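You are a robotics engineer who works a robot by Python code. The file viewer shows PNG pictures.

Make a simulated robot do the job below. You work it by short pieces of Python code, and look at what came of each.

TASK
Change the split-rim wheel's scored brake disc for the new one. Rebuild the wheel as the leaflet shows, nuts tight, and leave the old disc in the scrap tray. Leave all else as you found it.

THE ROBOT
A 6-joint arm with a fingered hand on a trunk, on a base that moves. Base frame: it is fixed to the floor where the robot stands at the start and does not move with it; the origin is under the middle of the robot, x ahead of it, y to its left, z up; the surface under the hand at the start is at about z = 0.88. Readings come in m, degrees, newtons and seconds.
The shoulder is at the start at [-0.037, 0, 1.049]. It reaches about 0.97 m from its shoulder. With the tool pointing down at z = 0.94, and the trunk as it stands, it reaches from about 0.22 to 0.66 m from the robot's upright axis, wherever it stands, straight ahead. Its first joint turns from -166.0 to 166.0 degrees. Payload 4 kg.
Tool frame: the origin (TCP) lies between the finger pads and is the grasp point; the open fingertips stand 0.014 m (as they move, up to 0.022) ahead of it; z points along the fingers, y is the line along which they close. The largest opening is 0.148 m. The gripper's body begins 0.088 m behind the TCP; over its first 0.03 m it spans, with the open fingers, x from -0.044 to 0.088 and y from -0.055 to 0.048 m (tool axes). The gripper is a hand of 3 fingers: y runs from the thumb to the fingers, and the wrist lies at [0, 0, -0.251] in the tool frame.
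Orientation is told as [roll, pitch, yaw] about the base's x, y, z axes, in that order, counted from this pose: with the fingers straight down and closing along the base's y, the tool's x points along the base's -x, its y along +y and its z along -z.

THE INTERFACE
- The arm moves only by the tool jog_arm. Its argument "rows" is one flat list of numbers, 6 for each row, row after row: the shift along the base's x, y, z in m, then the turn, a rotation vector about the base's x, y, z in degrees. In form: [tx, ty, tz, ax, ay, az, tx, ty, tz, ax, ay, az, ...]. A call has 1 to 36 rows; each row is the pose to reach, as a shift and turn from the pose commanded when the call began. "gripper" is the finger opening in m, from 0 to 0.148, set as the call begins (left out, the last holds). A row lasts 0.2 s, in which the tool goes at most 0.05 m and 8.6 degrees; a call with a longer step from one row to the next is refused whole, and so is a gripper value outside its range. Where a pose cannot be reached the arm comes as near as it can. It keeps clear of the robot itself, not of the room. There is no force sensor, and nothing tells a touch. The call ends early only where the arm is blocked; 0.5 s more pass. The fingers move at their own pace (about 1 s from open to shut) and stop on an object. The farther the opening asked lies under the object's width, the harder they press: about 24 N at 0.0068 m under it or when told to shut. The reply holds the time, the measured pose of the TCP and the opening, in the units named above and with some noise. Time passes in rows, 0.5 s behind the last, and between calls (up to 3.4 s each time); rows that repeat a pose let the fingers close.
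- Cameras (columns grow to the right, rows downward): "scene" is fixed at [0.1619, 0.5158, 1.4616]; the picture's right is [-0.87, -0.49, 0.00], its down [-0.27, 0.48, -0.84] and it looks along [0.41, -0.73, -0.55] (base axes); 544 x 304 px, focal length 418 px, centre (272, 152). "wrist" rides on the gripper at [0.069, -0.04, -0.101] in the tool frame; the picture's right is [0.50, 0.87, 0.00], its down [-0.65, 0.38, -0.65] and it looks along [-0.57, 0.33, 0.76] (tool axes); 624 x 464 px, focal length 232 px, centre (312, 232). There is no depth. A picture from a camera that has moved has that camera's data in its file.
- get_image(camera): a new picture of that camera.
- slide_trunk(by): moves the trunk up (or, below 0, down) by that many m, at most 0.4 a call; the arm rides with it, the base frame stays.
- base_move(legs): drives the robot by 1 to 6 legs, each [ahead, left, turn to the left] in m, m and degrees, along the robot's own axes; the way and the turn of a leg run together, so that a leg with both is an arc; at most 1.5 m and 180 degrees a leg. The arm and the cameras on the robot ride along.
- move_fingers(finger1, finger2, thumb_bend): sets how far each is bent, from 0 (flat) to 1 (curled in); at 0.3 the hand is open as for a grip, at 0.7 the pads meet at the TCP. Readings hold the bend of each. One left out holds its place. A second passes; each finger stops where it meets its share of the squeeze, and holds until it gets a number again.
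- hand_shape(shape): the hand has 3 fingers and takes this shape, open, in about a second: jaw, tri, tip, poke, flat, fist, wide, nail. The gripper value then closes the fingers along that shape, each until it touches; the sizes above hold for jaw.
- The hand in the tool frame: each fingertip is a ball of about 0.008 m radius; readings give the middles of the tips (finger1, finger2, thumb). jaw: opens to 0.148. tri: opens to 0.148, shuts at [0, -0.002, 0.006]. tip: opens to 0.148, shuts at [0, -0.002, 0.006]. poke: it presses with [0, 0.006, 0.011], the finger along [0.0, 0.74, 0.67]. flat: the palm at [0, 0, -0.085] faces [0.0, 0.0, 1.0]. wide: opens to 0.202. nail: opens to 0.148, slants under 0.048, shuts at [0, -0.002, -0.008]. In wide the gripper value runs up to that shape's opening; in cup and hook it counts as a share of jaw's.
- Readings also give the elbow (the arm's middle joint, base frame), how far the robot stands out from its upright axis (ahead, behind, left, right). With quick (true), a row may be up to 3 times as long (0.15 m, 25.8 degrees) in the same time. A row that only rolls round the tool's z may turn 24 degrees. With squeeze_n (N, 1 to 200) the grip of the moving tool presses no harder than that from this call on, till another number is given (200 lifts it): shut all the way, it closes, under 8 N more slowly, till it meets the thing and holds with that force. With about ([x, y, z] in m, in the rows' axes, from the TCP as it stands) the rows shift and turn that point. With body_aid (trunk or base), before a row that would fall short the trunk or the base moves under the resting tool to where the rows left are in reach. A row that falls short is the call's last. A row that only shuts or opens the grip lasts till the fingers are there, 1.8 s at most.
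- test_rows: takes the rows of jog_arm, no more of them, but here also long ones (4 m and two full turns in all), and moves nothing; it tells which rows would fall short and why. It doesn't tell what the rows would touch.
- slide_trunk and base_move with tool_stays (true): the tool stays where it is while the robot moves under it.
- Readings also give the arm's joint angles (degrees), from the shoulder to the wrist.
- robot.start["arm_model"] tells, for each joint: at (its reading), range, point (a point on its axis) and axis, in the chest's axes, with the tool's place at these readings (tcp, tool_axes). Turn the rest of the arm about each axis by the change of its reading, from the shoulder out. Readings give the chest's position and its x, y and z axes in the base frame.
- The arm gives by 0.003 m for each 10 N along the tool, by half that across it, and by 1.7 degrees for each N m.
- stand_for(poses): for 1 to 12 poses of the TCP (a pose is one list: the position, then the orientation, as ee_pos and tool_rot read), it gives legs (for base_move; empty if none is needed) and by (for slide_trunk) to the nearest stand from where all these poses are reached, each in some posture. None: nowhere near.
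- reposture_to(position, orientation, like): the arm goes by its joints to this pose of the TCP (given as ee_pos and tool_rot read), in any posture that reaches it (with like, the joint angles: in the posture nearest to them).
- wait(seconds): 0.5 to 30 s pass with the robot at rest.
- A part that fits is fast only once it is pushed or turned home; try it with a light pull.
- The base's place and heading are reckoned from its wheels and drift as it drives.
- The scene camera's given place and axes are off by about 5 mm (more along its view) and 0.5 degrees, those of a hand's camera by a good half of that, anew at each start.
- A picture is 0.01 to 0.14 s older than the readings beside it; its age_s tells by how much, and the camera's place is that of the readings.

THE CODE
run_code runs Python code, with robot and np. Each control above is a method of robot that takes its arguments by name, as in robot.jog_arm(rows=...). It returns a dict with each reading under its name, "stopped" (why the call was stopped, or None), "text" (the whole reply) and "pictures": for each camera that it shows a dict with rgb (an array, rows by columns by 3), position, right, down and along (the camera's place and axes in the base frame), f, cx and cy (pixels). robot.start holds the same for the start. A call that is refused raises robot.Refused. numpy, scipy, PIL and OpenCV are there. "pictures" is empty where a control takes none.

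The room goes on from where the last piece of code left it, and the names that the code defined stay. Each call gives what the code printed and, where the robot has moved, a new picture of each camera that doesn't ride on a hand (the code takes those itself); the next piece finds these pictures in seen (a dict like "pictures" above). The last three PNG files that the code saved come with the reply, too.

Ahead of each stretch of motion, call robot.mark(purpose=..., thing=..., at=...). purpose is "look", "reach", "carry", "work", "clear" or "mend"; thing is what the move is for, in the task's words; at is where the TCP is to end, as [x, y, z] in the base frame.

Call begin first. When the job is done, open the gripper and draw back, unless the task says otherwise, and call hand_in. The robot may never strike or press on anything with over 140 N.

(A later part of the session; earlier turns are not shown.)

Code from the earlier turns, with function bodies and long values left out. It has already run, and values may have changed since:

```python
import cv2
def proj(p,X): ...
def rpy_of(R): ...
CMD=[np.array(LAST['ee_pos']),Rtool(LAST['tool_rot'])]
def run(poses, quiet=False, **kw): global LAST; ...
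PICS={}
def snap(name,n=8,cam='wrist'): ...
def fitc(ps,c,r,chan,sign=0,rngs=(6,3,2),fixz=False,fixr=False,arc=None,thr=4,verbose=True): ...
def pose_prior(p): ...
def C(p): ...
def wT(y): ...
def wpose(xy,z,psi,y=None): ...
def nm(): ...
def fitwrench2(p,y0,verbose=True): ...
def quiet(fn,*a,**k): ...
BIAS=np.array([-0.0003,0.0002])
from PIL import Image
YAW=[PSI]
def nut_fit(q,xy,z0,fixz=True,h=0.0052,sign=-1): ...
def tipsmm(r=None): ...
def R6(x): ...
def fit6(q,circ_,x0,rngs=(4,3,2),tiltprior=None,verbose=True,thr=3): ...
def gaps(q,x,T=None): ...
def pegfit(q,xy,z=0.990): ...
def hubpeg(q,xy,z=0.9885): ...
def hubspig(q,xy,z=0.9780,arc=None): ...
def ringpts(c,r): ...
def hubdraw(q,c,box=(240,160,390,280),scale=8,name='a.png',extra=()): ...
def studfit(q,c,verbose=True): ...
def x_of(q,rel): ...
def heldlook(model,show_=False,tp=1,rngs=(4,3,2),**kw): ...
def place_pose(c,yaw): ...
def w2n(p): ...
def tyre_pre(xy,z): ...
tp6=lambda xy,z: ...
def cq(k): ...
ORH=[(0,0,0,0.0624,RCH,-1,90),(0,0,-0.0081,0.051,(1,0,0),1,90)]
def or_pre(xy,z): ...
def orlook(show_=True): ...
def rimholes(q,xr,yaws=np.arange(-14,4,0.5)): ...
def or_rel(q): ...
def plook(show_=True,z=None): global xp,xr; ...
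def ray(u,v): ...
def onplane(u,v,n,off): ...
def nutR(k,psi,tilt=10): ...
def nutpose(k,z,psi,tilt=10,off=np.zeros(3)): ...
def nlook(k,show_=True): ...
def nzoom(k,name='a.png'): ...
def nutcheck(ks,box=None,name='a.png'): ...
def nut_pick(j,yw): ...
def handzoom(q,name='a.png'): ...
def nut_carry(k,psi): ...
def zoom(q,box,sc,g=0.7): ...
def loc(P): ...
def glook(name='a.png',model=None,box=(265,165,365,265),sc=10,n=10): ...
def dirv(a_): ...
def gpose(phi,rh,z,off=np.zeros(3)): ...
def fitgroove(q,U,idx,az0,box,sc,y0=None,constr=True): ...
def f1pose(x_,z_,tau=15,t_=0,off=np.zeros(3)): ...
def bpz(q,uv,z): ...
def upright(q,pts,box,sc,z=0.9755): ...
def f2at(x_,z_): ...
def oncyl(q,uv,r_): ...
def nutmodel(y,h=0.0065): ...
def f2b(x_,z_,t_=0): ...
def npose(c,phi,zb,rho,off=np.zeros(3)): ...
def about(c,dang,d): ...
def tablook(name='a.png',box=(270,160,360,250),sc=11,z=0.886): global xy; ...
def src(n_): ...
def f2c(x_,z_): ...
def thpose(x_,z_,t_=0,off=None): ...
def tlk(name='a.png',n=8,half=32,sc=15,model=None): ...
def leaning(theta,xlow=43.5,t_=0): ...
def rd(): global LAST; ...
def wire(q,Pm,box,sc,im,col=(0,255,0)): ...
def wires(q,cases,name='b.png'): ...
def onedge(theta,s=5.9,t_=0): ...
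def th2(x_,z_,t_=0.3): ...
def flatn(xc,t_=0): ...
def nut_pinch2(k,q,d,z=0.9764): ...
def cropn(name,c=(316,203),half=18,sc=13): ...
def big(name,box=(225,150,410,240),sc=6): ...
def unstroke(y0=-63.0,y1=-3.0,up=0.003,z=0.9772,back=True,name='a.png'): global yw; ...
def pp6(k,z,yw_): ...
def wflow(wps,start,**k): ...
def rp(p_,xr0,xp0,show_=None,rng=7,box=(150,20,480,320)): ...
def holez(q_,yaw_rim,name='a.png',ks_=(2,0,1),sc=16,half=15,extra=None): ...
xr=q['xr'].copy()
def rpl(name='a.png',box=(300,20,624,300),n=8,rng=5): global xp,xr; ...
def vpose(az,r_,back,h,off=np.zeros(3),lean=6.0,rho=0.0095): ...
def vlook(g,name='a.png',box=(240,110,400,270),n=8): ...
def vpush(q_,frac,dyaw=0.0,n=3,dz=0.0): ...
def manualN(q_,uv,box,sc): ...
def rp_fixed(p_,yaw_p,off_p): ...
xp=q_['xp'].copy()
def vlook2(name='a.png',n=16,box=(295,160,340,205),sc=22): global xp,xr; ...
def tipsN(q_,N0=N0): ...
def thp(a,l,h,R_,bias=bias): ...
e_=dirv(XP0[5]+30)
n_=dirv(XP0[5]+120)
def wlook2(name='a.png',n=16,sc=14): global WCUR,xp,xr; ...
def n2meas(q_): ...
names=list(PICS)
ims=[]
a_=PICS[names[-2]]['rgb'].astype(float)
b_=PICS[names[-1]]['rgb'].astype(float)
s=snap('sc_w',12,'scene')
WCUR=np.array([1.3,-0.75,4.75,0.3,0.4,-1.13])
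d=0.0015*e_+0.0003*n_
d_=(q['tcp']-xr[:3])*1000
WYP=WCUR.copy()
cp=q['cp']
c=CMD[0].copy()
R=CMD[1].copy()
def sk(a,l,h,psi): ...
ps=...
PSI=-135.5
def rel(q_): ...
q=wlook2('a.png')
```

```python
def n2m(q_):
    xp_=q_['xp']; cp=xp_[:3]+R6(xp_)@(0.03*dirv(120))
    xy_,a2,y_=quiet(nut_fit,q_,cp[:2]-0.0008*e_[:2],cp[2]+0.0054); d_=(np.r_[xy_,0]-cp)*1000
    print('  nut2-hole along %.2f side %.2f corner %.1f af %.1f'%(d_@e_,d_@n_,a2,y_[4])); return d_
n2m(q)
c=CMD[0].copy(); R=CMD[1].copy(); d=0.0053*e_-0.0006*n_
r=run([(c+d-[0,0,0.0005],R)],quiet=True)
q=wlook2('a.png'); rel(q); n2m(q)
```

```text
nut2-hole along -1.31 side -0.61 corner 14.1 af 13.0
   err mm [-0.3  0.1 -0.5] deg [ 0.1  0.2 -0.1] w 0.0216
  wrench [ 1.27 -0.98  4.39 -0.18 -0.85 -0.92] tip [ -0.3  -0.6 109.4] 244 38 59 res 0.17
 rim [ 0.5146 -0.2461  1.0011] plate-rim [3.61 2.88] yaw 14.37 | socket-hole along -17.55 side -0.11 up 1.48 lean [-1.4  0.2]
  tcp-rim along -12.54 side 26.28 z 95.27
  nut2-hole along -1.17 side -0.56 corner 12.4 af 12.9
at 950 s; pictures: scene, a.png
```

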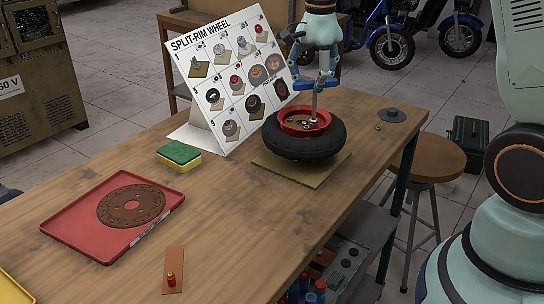

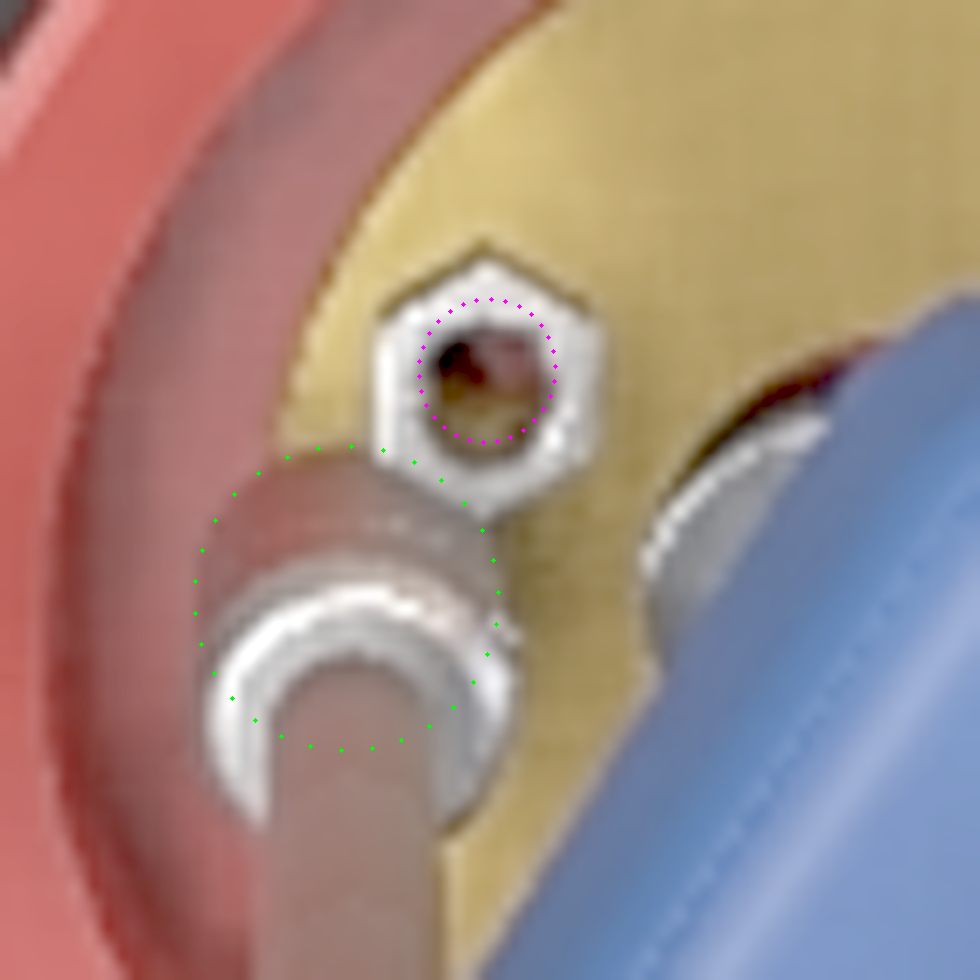

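```python
print('BIAS',BIAS)
cp=q['cp'].copy(); WYP=np.array([1.38,-0.95,4.41,-0.11,0.15,-1.0]); 
OFF=np.r_[(CMD[0]-q['tcp'])[:2]*0.5,0.0]
ps=[sk(-19,-0.3,1.8,-135.5),sk(-19.5,-0.3,6,-136),sk(-15,-0.4,9.5,-136.5),sk(-7,-0.5,9.5,-137),sk(-1.6,-0.55,8,-137.5)]
r=run(ps,quiet=True); PSI=-137.5; YAW[0]=PSI
XP0=xp.copy(); XR0=xr.copy(); WCUR=WYP.copy()
q=wlook2('a.png'); rel(q); print('psi',rpy_of(q['Rw'])[2])
```

```text
BIAS [-0.0003  0.0002]
   err mm [-0.5 -1.3  0.6] deg [-0.2  0.3  0.2] w 0.0215
  wrench [ 1.36 -0.88  4.62  0.03  0.24 -1.03] tip [  1.8  -0.9 109.6] 242 44 60 res 0.13
 rim [ 0.5138 -0.2463  1.0017] plate-rim [3.8  3.03] yaw 14.05 | socket-hole along -3.13 side -1.24 up 7.94 lean [-0.2 -0.2]
  tcp-rim along 1.06 side 27.34 z 102.03
psi -137.26361367685777
at 951 s; pictures: scene, a.png
```

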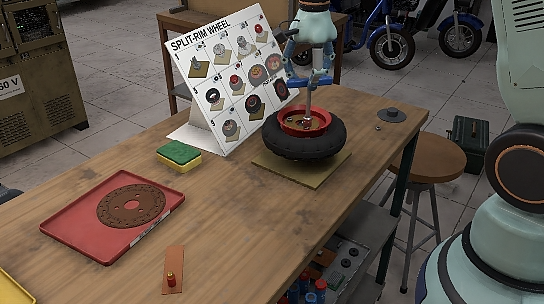

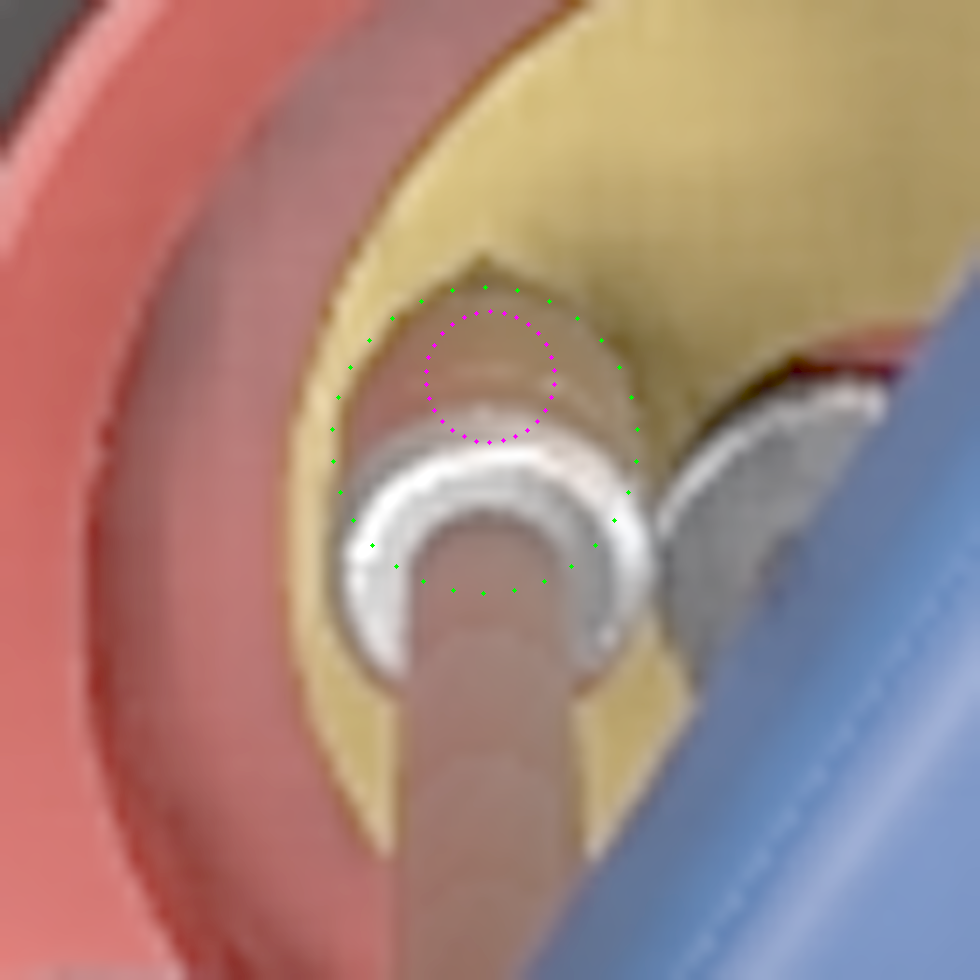

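```python
c=CMD[0].copy(); R=CMD[1].copy(); d=0.0017*e_+0.0005*n_
r=run([(c+d-[0,0,0.0012],R)],quiet=True)
q=wlook2('a.png'); rel(q)
```

```text
err mm [ 2.  -0.2 -0.3] deg [-0.2  0.2  0.2] w 0.0215
  wrench [ 1.36 -0.89  4.59 -0.08  0.06 -1.  ] tip [  1.5  -0.7 109.6] 243 43 61 res 0.14
 rim [ 0.515  -0.2458  1.0017] plate-rim [3.76 3.  ] yaw 17.16 | socket-hole along 0.72 side -0.89 up 6.41 lean [-0.3 -0.3]
  tcp-rim along 3.40 side 27.81 z 100.48
at 952 s; pictures: scene, a.png
```

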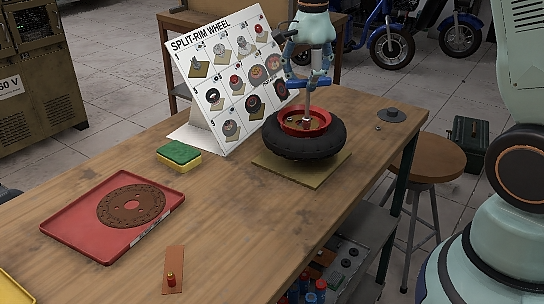

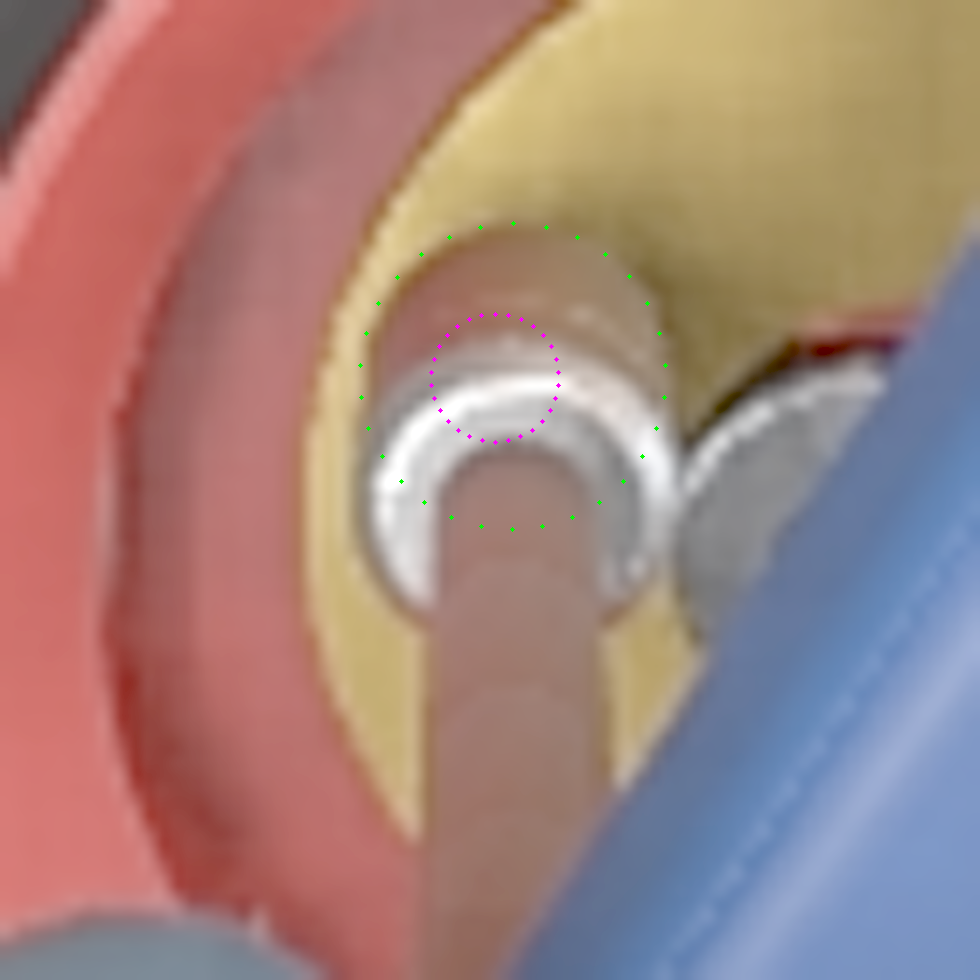

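```python
def wlook3(name='a.png',n=12,yaw=14.2):
    q_=quiet(wlook2,name,n); xp[5]=yaw; q_['xp'][5]=yaw; cp_=xp[:3]+R6(xp)@(0.03*dirv(120)); q_['cp']=cp_; d_=(q_['tip']-cp_)*1000
    print('  wrench',np.round(WCUR,2),'plate-rim',np.round((xp[:2]-xr[:2])*1000,2),'| socket-hole along %.2f side %.2f up %.2f'%(d_@e_,d_@n_,d_[2]),'lean',np.round(np.degrees(q_['Rw'][:2,2]),1)); rel(q_); return q_
c=CMD[0].copy(); R=CMD[1].copy()
r=run([(c-[0,0,0.0015],R),(c-[0,0,0.003],R)],quiet=True)
q=wlook3('a.png')
```

```text
err mm [ 0.9 -0.1  0.9] deg [-0.2  0.2  0.2] w 0.0215
  wrench [ 1.36 -0.97  4.34 -0.   -0.2  -0.99] plate-rim [3.7  2.98] | socket-hole along -1.22 side -0.96 up 3.95 lean [-0.5 -0.4]
  tcp-rim along 3.36 side 27.62 z 97.74
at 953 s; pictures: scene, a.png
```

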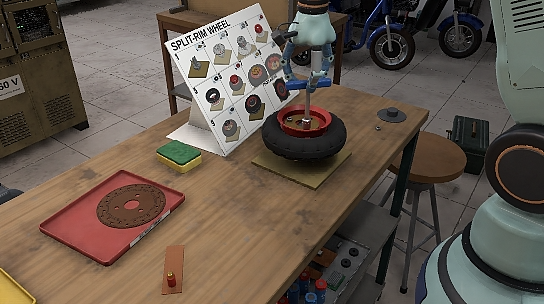

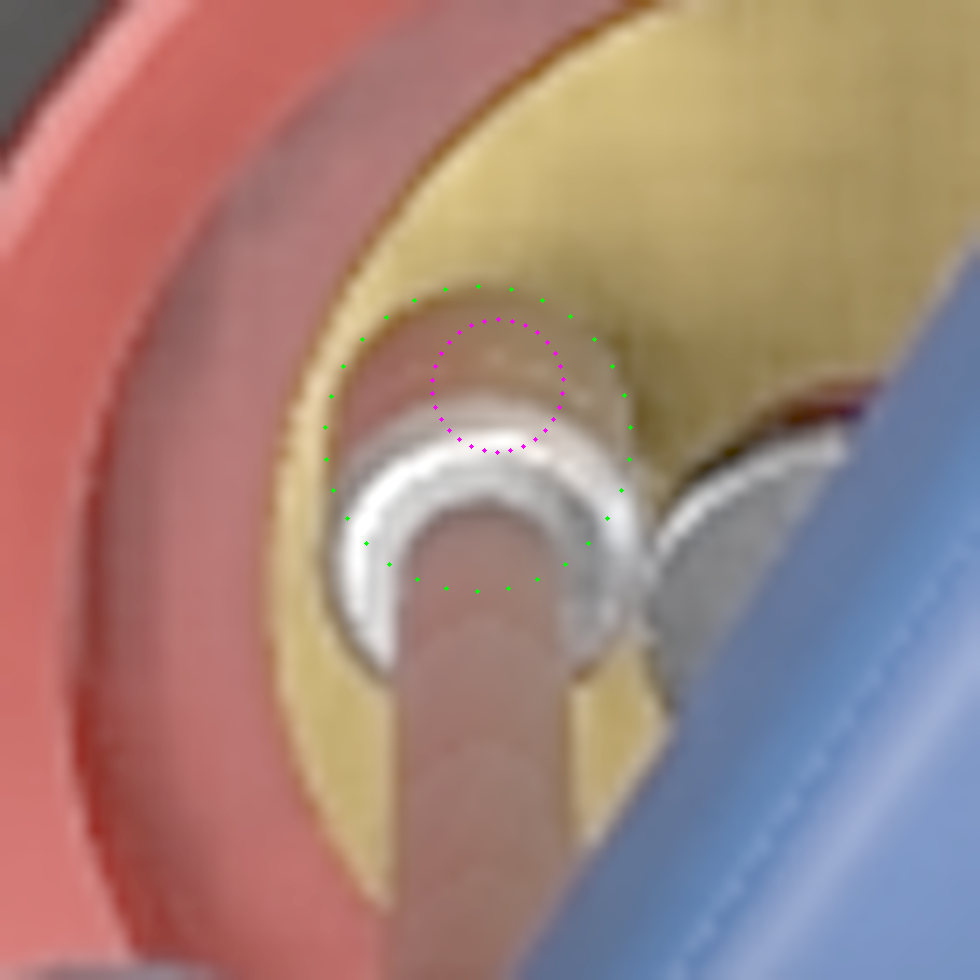

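```python
c=CMD[0].copy(); R=CMD[1].copy()
r=run([(c-[0,0,0.0013],R),(c-[0,0,0.0026],R)],quiet=True)
q=wlook3('a.png'); print(xr,tipsmm())
```

```text
err mm [-0.3  0.1  0.8] deg [-0.2  0.2  0.2] w 0.0215
  wrench [ 1.35 -0.97  4.37 -0.07 -0.2  -0.99] plate-rim [3.74 3.02] | socket-hole along -1.37 side -1.07 up 1.28 lean [-0.4 -0.4]
  tcp-rim along 3.30 side 27.56 z 95.12
[ 0.51400811 -0.24582467  1.00226137 -0.25426384  0.15031859  0.00084157] [[23.7, 13.0, 5.7], [-22.5, 13.9, 5.4], [-0.6, -13.9, 4.3]]
at 953 s; pictures: scene, a.png
```

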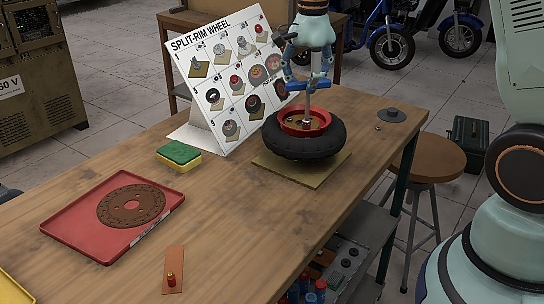

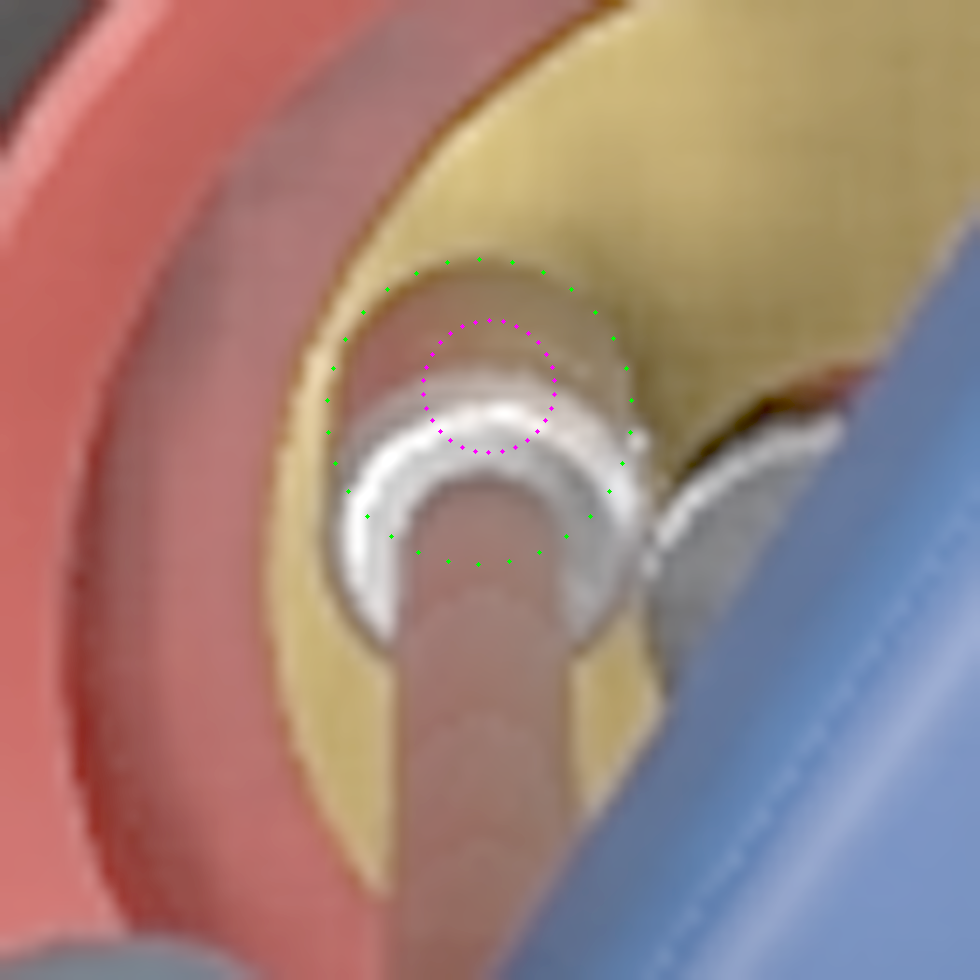

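```python
cp=q['cp'].copy(); WYP=WCUR.copy(); OFF=np.zeros(3); OFF=CMD[0]-sk(-1.37,-1.07,1.28,PSI)[0]; print('OFF',OFF)
seq=[(-1.6,0.8,1.1,-137.5),(-1.6,2.2,1.0,-137.5),(-0.6,2.6,1.0,-143),(0.0,2.6,1.3,-151),(0.4,2.4,1.8,-159),(0.8,1.8,2.2,-167),(0.9,1.0,2.2,-175),(0.9,0.3,1.8,-183),(0.9,0,1.4,-191),(0.9,0,1.3,-197.5)]
r=run([sk(*s_) for s_ in seq],quiet=True); PSI=-197.5; YAW[0]=PSI
q=wlook2('a.png'); rel(q); Image.fromarray(zoom(q,(200,40,440,280),4,g=0.8)).save('b.png')
```

```text
OFF [ 0.0005109   0.0017433  -0.00117682]
   err mm [ 1.  -1.  -0.2] deg [-0.1  0.  -0.1] w 0.0215
  wrench [ 1.19 -0.74  4.99  0.09 -0.08 -1.03] tip [  1.   -0.9 110. ] 238 40 59 res 0.16
 rim [ 0.5145 -0.2468  1.0013] plate-rim [4.45 3.09] yaw 13.48 | socket-hole along 0.32 side 0.94 up 0.63 lean [0.1 0.1]
  tcp-rim along 4.69 side 30.86 z 95.08
at 956 s; pictures: scene, a.png, b.png
```

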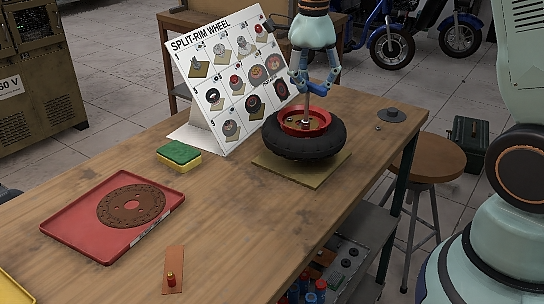

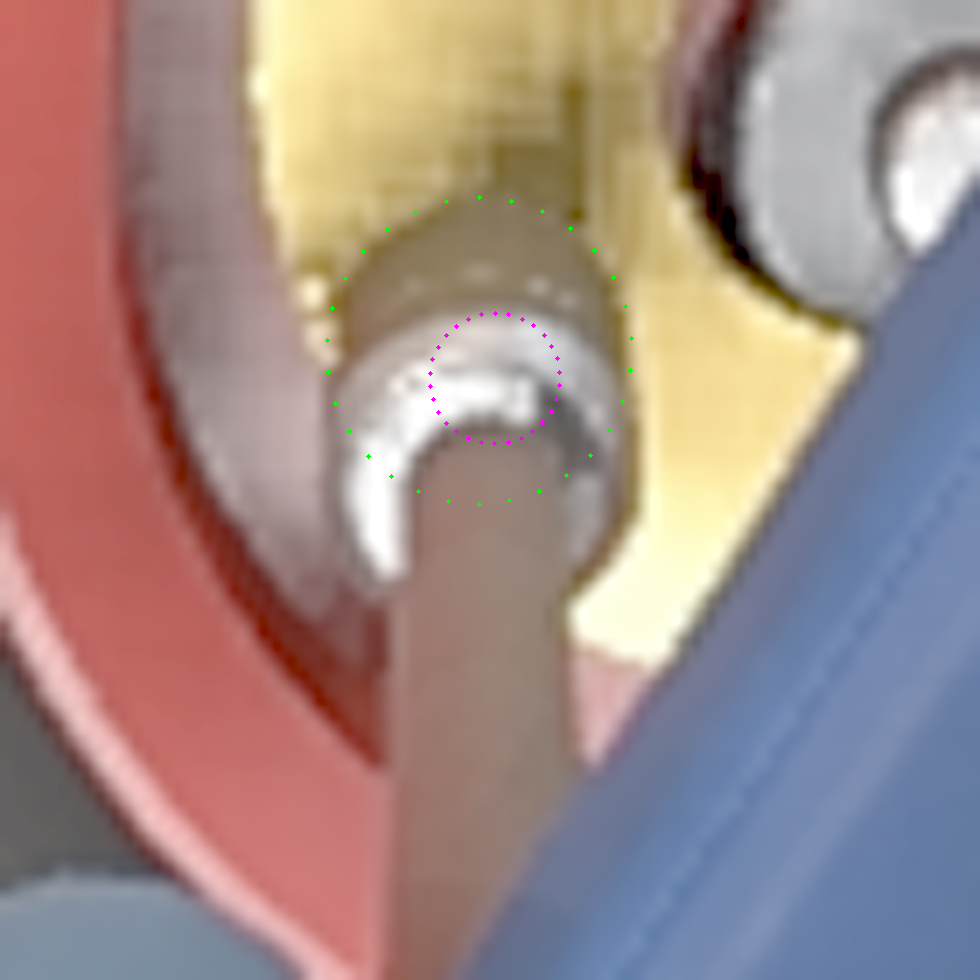

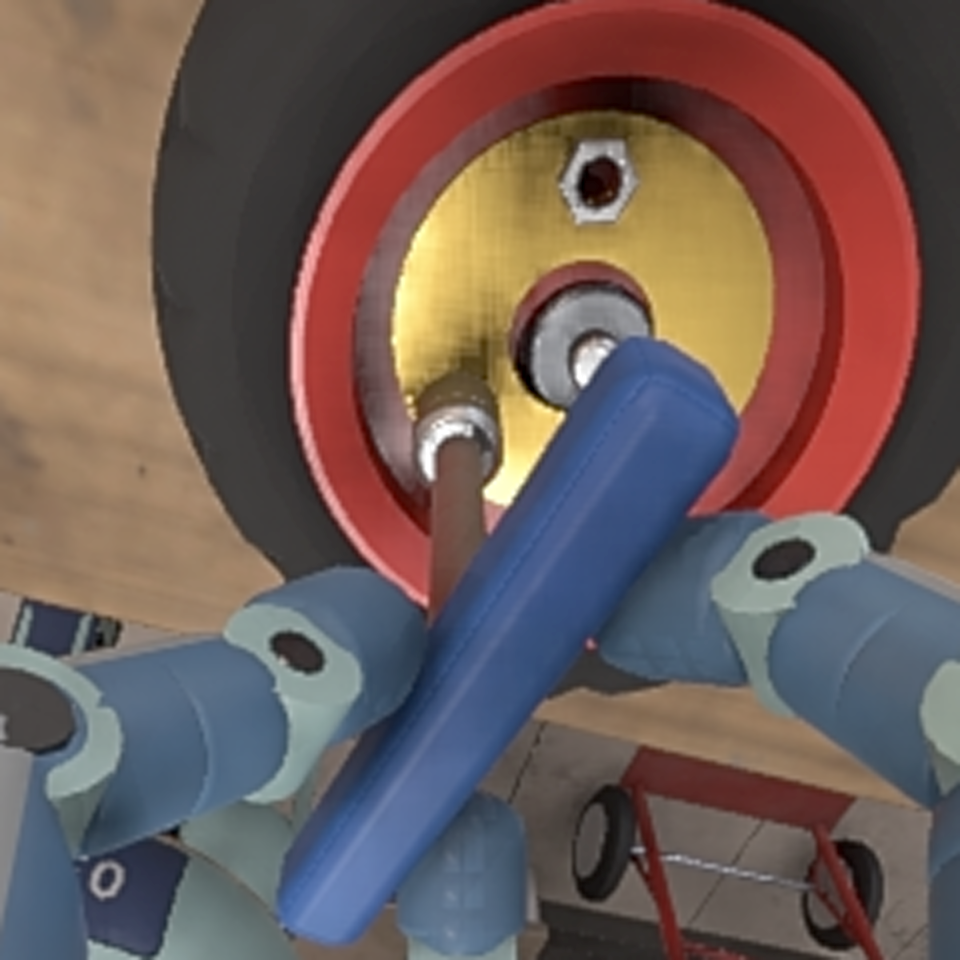

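```python
c=CMD[0].copy(); R=CMD[1].copy(); d=0.0009*e_-0.0012*n_
r=run([(c+d+[0,0,0.0006],R)],quiet=True)
XP0=xp.copy(); XR0=xr.copy()
q=wlook2('a.png'); rel(q)
```

```text
err mm [-1.   0.1 -0.7] deg [-0.1  0.  -0. ] w 0.0215
  wrench [ 1.18 -0.67  5.16  0.01 -0.12 -1.  ] tip [  1.   -0.7 110.2] 238 39 59 res 0.14
 rim [ 0.5139 -0.2466  1.0006] plate-rim [4.5  3.04] yaw 13.67 | socket-hole along 1.19 side 0.67 up 1.07 lean [ 0.1 -0. ]
  tcp-rim along 5.69 side 30.59 z 95.69
at 956 s; pictures: scene, a.png
```

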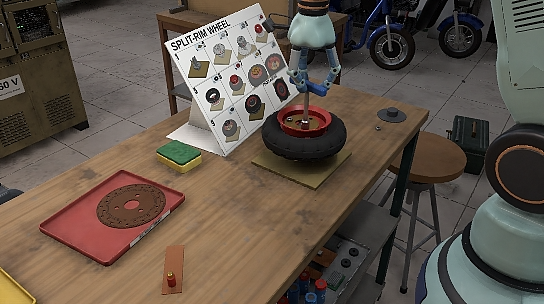

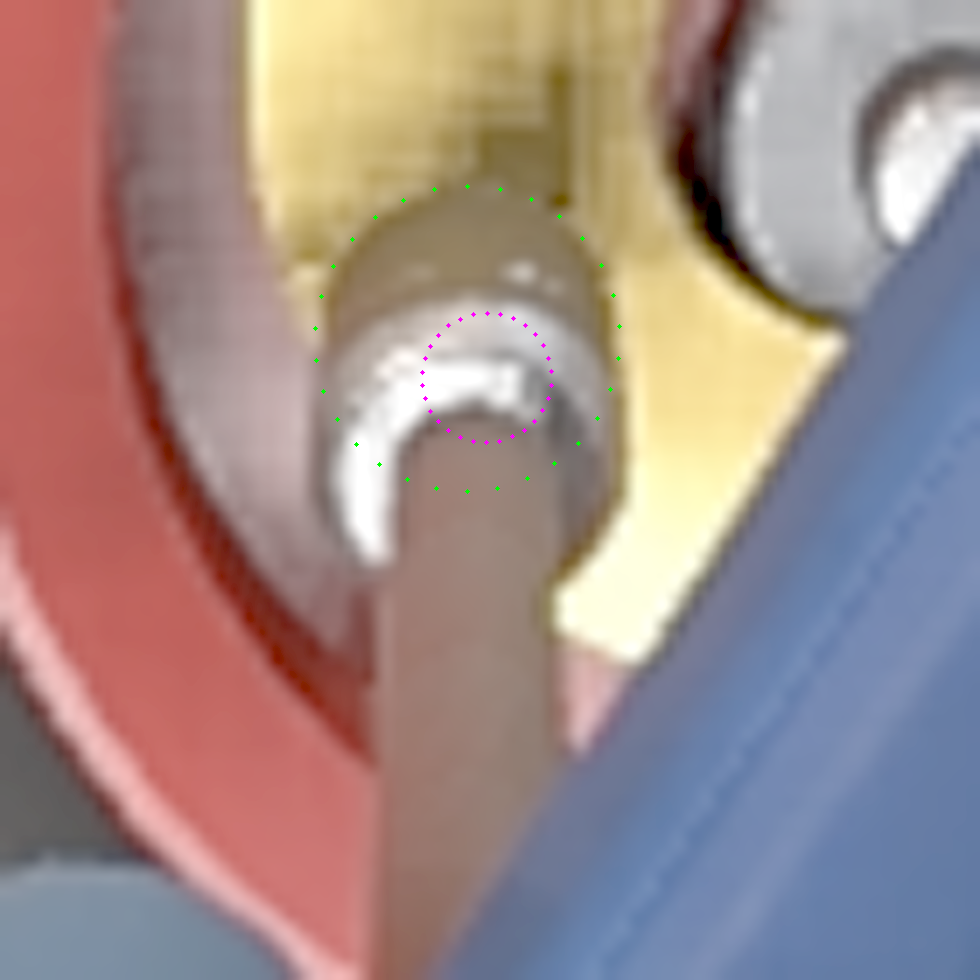

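```python
c=CMD[0].copy(); R=CMD[1].copy(); c1=c-0.0007*n_
r=run([(c1,R),(c1+[0,0,0.001],R),(c1+[0,0,0.004],R),(c1+[0,0,0.009],R),(c1+[0,0,0.016]-0.003*dirv(12),R),(c1+[0,0,0.022]-0.012*dirv(12),R)],quiet=True)
q=wlook2('a.png',n=24); rel(q)
try: n2meas(q)
except Exception as ex: print(ex); n2m(q)
Image.fromarray(zoom(q,(200,20,440,260),4,g=0.8)).save('b.png')
```

```text
err mm [-0.3  0.6 -0.6] deg [ 0.  -0.1  0.2] w 0.0215
  wrench [ 1.21 -0.67  5.22  0.04 -0.26 -0.95] tip [  0.7  -0.7 110.2] 239 39 59 res 0.15
 rim [ 0.5138 -0.2459  1.0008] plate-rim [4.41 3.08] yaw 13.42 | socket-hole along -8.22 side 6.11 up 23.21 lean [0.  0.1]
  tcp-rim along -3.76 side 35.91 z 117.88
  nut2-hole along 2.03 side -1.60 corner 12.6 af 12.6 | hole0 r 29.88 yaw 11.24 -> along 0.89 side -1.56
at 958 s; pictures: scene, a.png, b.png
```

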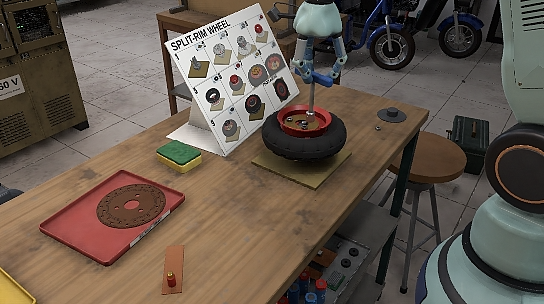

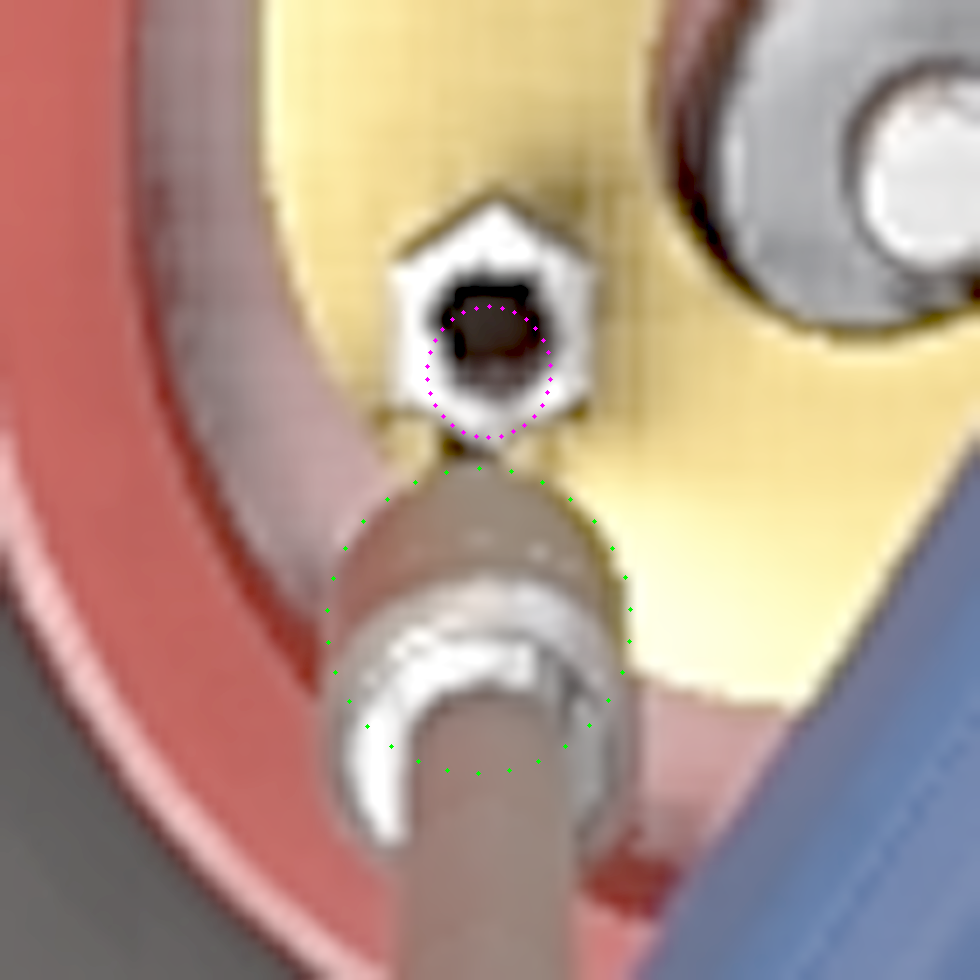

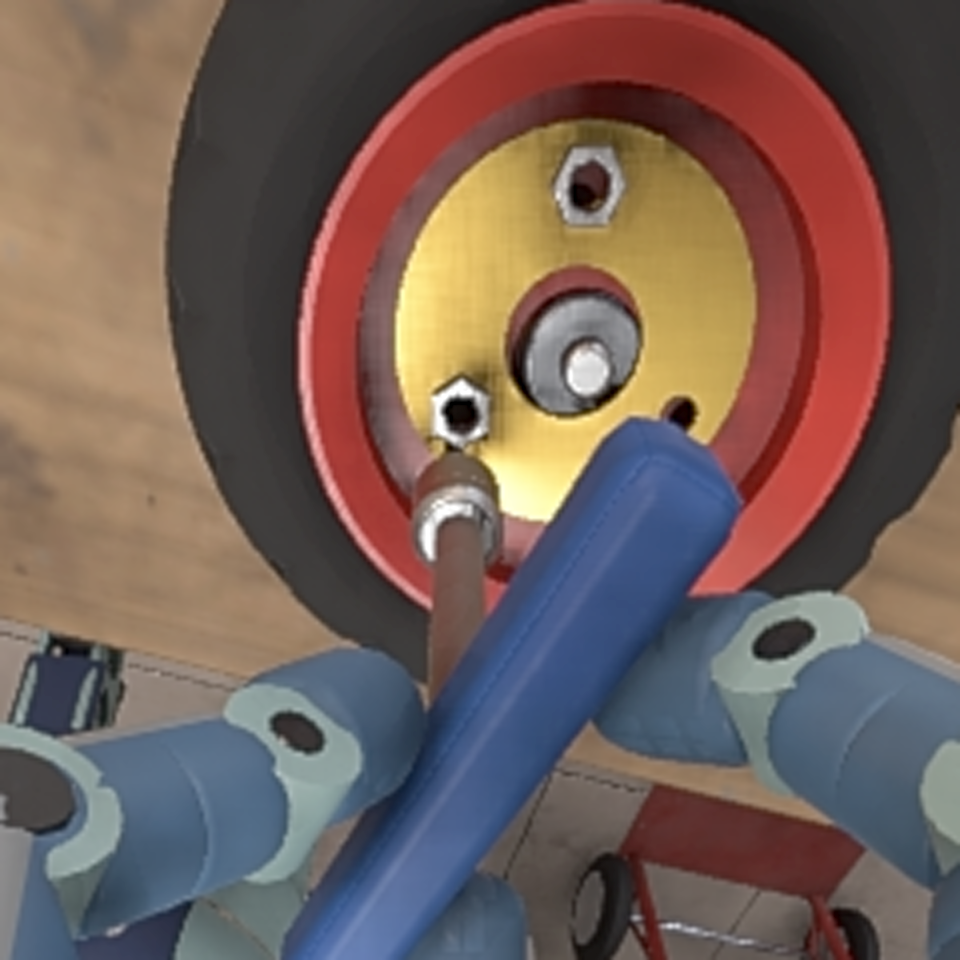

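```python
YP=11.5; xp[5]=YP; HC=xp[:3]+R6(xp)@(0.03*dirv(120)); xy_,a2,_=nut_fit(q,HC[:2]+0.0015*dirv(-10)[:2],HC[2]+0.0054); N2=np.r_[xy_,HC[2]]; print('nut-hole',np.round((N2-HC)*1000,2))
u_=dirv(a2+150); S0=N2-0.0192*u_; print(u_,S0)
WYP=WCUR.copy(); OFF=np.r_[(CMD[0]-q['tcp'])[:2]*0.5,-0.0003]; t0_=q['tip'].copy()
ps=wflow([([*S0[:2],HC[2]+0.014],-128,0.008),([*S0[:2],HC[2]+0.002],-120,0.005)],[*t0_,PSI],v0=0.004,v1=0.003,acc=0.006,rad=0.006)
print(len(ps)); r=run(ps,quiet=True); PSI=-120.0; YAW[0]=PSI
XP0=xp.copy(); XR0=xr.copy()
def wlook4(name='a.png',n=16,sc=14):
    global xr,xp,WCUR
    p_=snap(nm(),n); q_=C(p_); q_['tcp'],q_['R']=pose_prior(p_)
    WCUR=quiet(fitwrench2,p_,WCUR); tip,Rm=wT(WCUR); q_['tip']=q_['tcp']+q_['R']@tip; q_['Rw']=q_['R']@Rm
    xr=fit6(q_,ORH,np.r_[xr[:3],-0.25,0.15,0],rngs=(4,3,2),tiltprior=0.1,verbose=False); zz=xr[2]-0.0155
    e1,_=fitc([q_],np.r_[xr[:2]+XP0[:2]-XR0[:2],zz],0.04,(0,1,-0.5),-1,fixz=True,fixr=True,rngs=(3,2,1.5),verbose=False)
    xp=np.r_[e1[:2],zz,xr[3:5],YP]; q_['xr']=xr.copy(); q_['xp']=xp.copy(); cp=xp[:3]+R6(xp)@(0.03*dirv(120)); q_['cp']=cp; v_=np.cross([0,0,1],u_)
    xy_,a2,y_=quiet(nut_fit,q_,cp[:2]-0.0008*u_[:2],cp[2]+0.0054); dn=(np.r_[xy_,cp[2]]-cp)*1000; d_=(q_['tip']-cp)*1000
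    print(' wrench',np.round(WCUR,2),'plate-rim',np.round((e1[:2]-xr[:2])*1000,2),'| socket-hole %.2f %.2f up %.2f | nut-hole %.2f %.2f corner %.1f af %.1f'%(d_@u_,d_@v_,d_[2],dn@u_,dn@v_,a2,y_[4]))
    u=np.round(proj(q_,cp[None])[0]).astype(int); box=(u[0]-30,u[1]-30,u[0]+40,u[1]+40)
    im=zoom(q_,box,sc,g=0.6).copy()
    for P_,col in ((ringpts(cp+[0,0,0.0054],0.0041),(255,0,255)),(ringpts(q_['tip'],0.00975),(0,255,0))):
        for w in (proj(q_,np.array(P_))-box[:2])*sc: cv2.circle(im,tuple(np.round(w).astype(int)),2,col,-1)
    Image.fromarray(im).save(name); return q_
q=wlook4()
```

```text
nut xy [ 0.5002 -0.2207] z 0.9906 corner 11.9 af 12.5 33 0.1
nut-hole [ 1.85 -0.39  0.  ]
[-0.95041542  0.31098316  0.        ] [ 0.51845967 -0.22670027  0.9852163 ]
16
   err mm [-0.2 -0.4 -0.8] deg [-0.1 -0.1 -0.2] w 0.0215
 wrench [ 1.27 -1.01  4.34  0.05  0.02 -0.99] plate-rim [4.1  3.29] | socket-hole -22.33 -0.03 up 1.80 | nut-hole -2.21 -0.22 corner 11.6 af 12.7
at 961 s; pictures: scene, a.png
```

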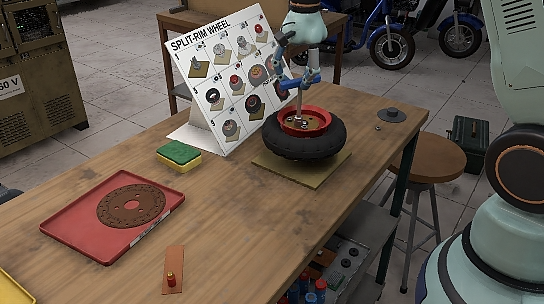

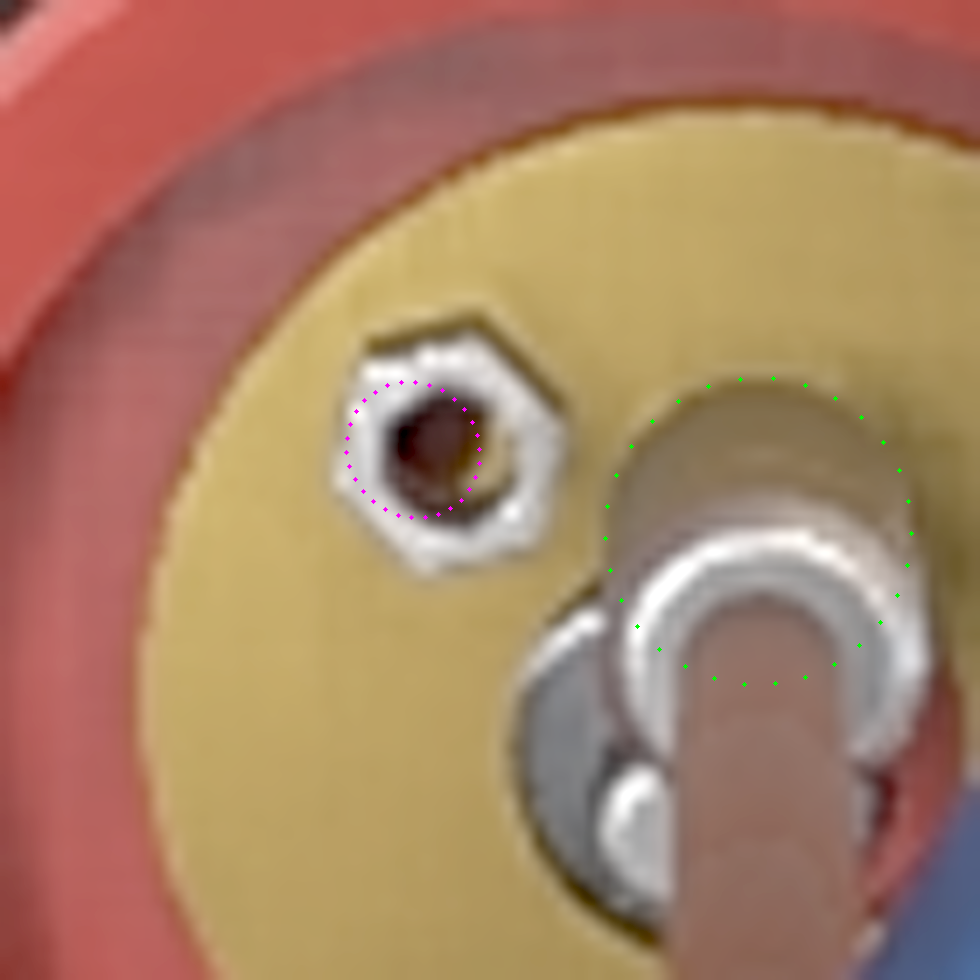

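```python
c=CMD[0].copy(); R=CMD[1].copy()
r=run([(c+0.003*u_,R),(c+0.0045*u_,R),(c+0.0053*u_,R)],quiet=True)
q=wlook4()
```

```text
err mm [ 0.1 -0.8 -1.1] deg [-0.1 -0.1 -0.2] w 0.0215
 wrench [ 1.25 -0.96  4.52 -0.    0.01 -0.98] plate-rim [4.1 3.3] | socket-hole -16.98 0.20 up 1.48 | nut-hole -0.21 -0.36 corner 14.2 af 12.7
at 962 s; pictures: scene, a.png
```

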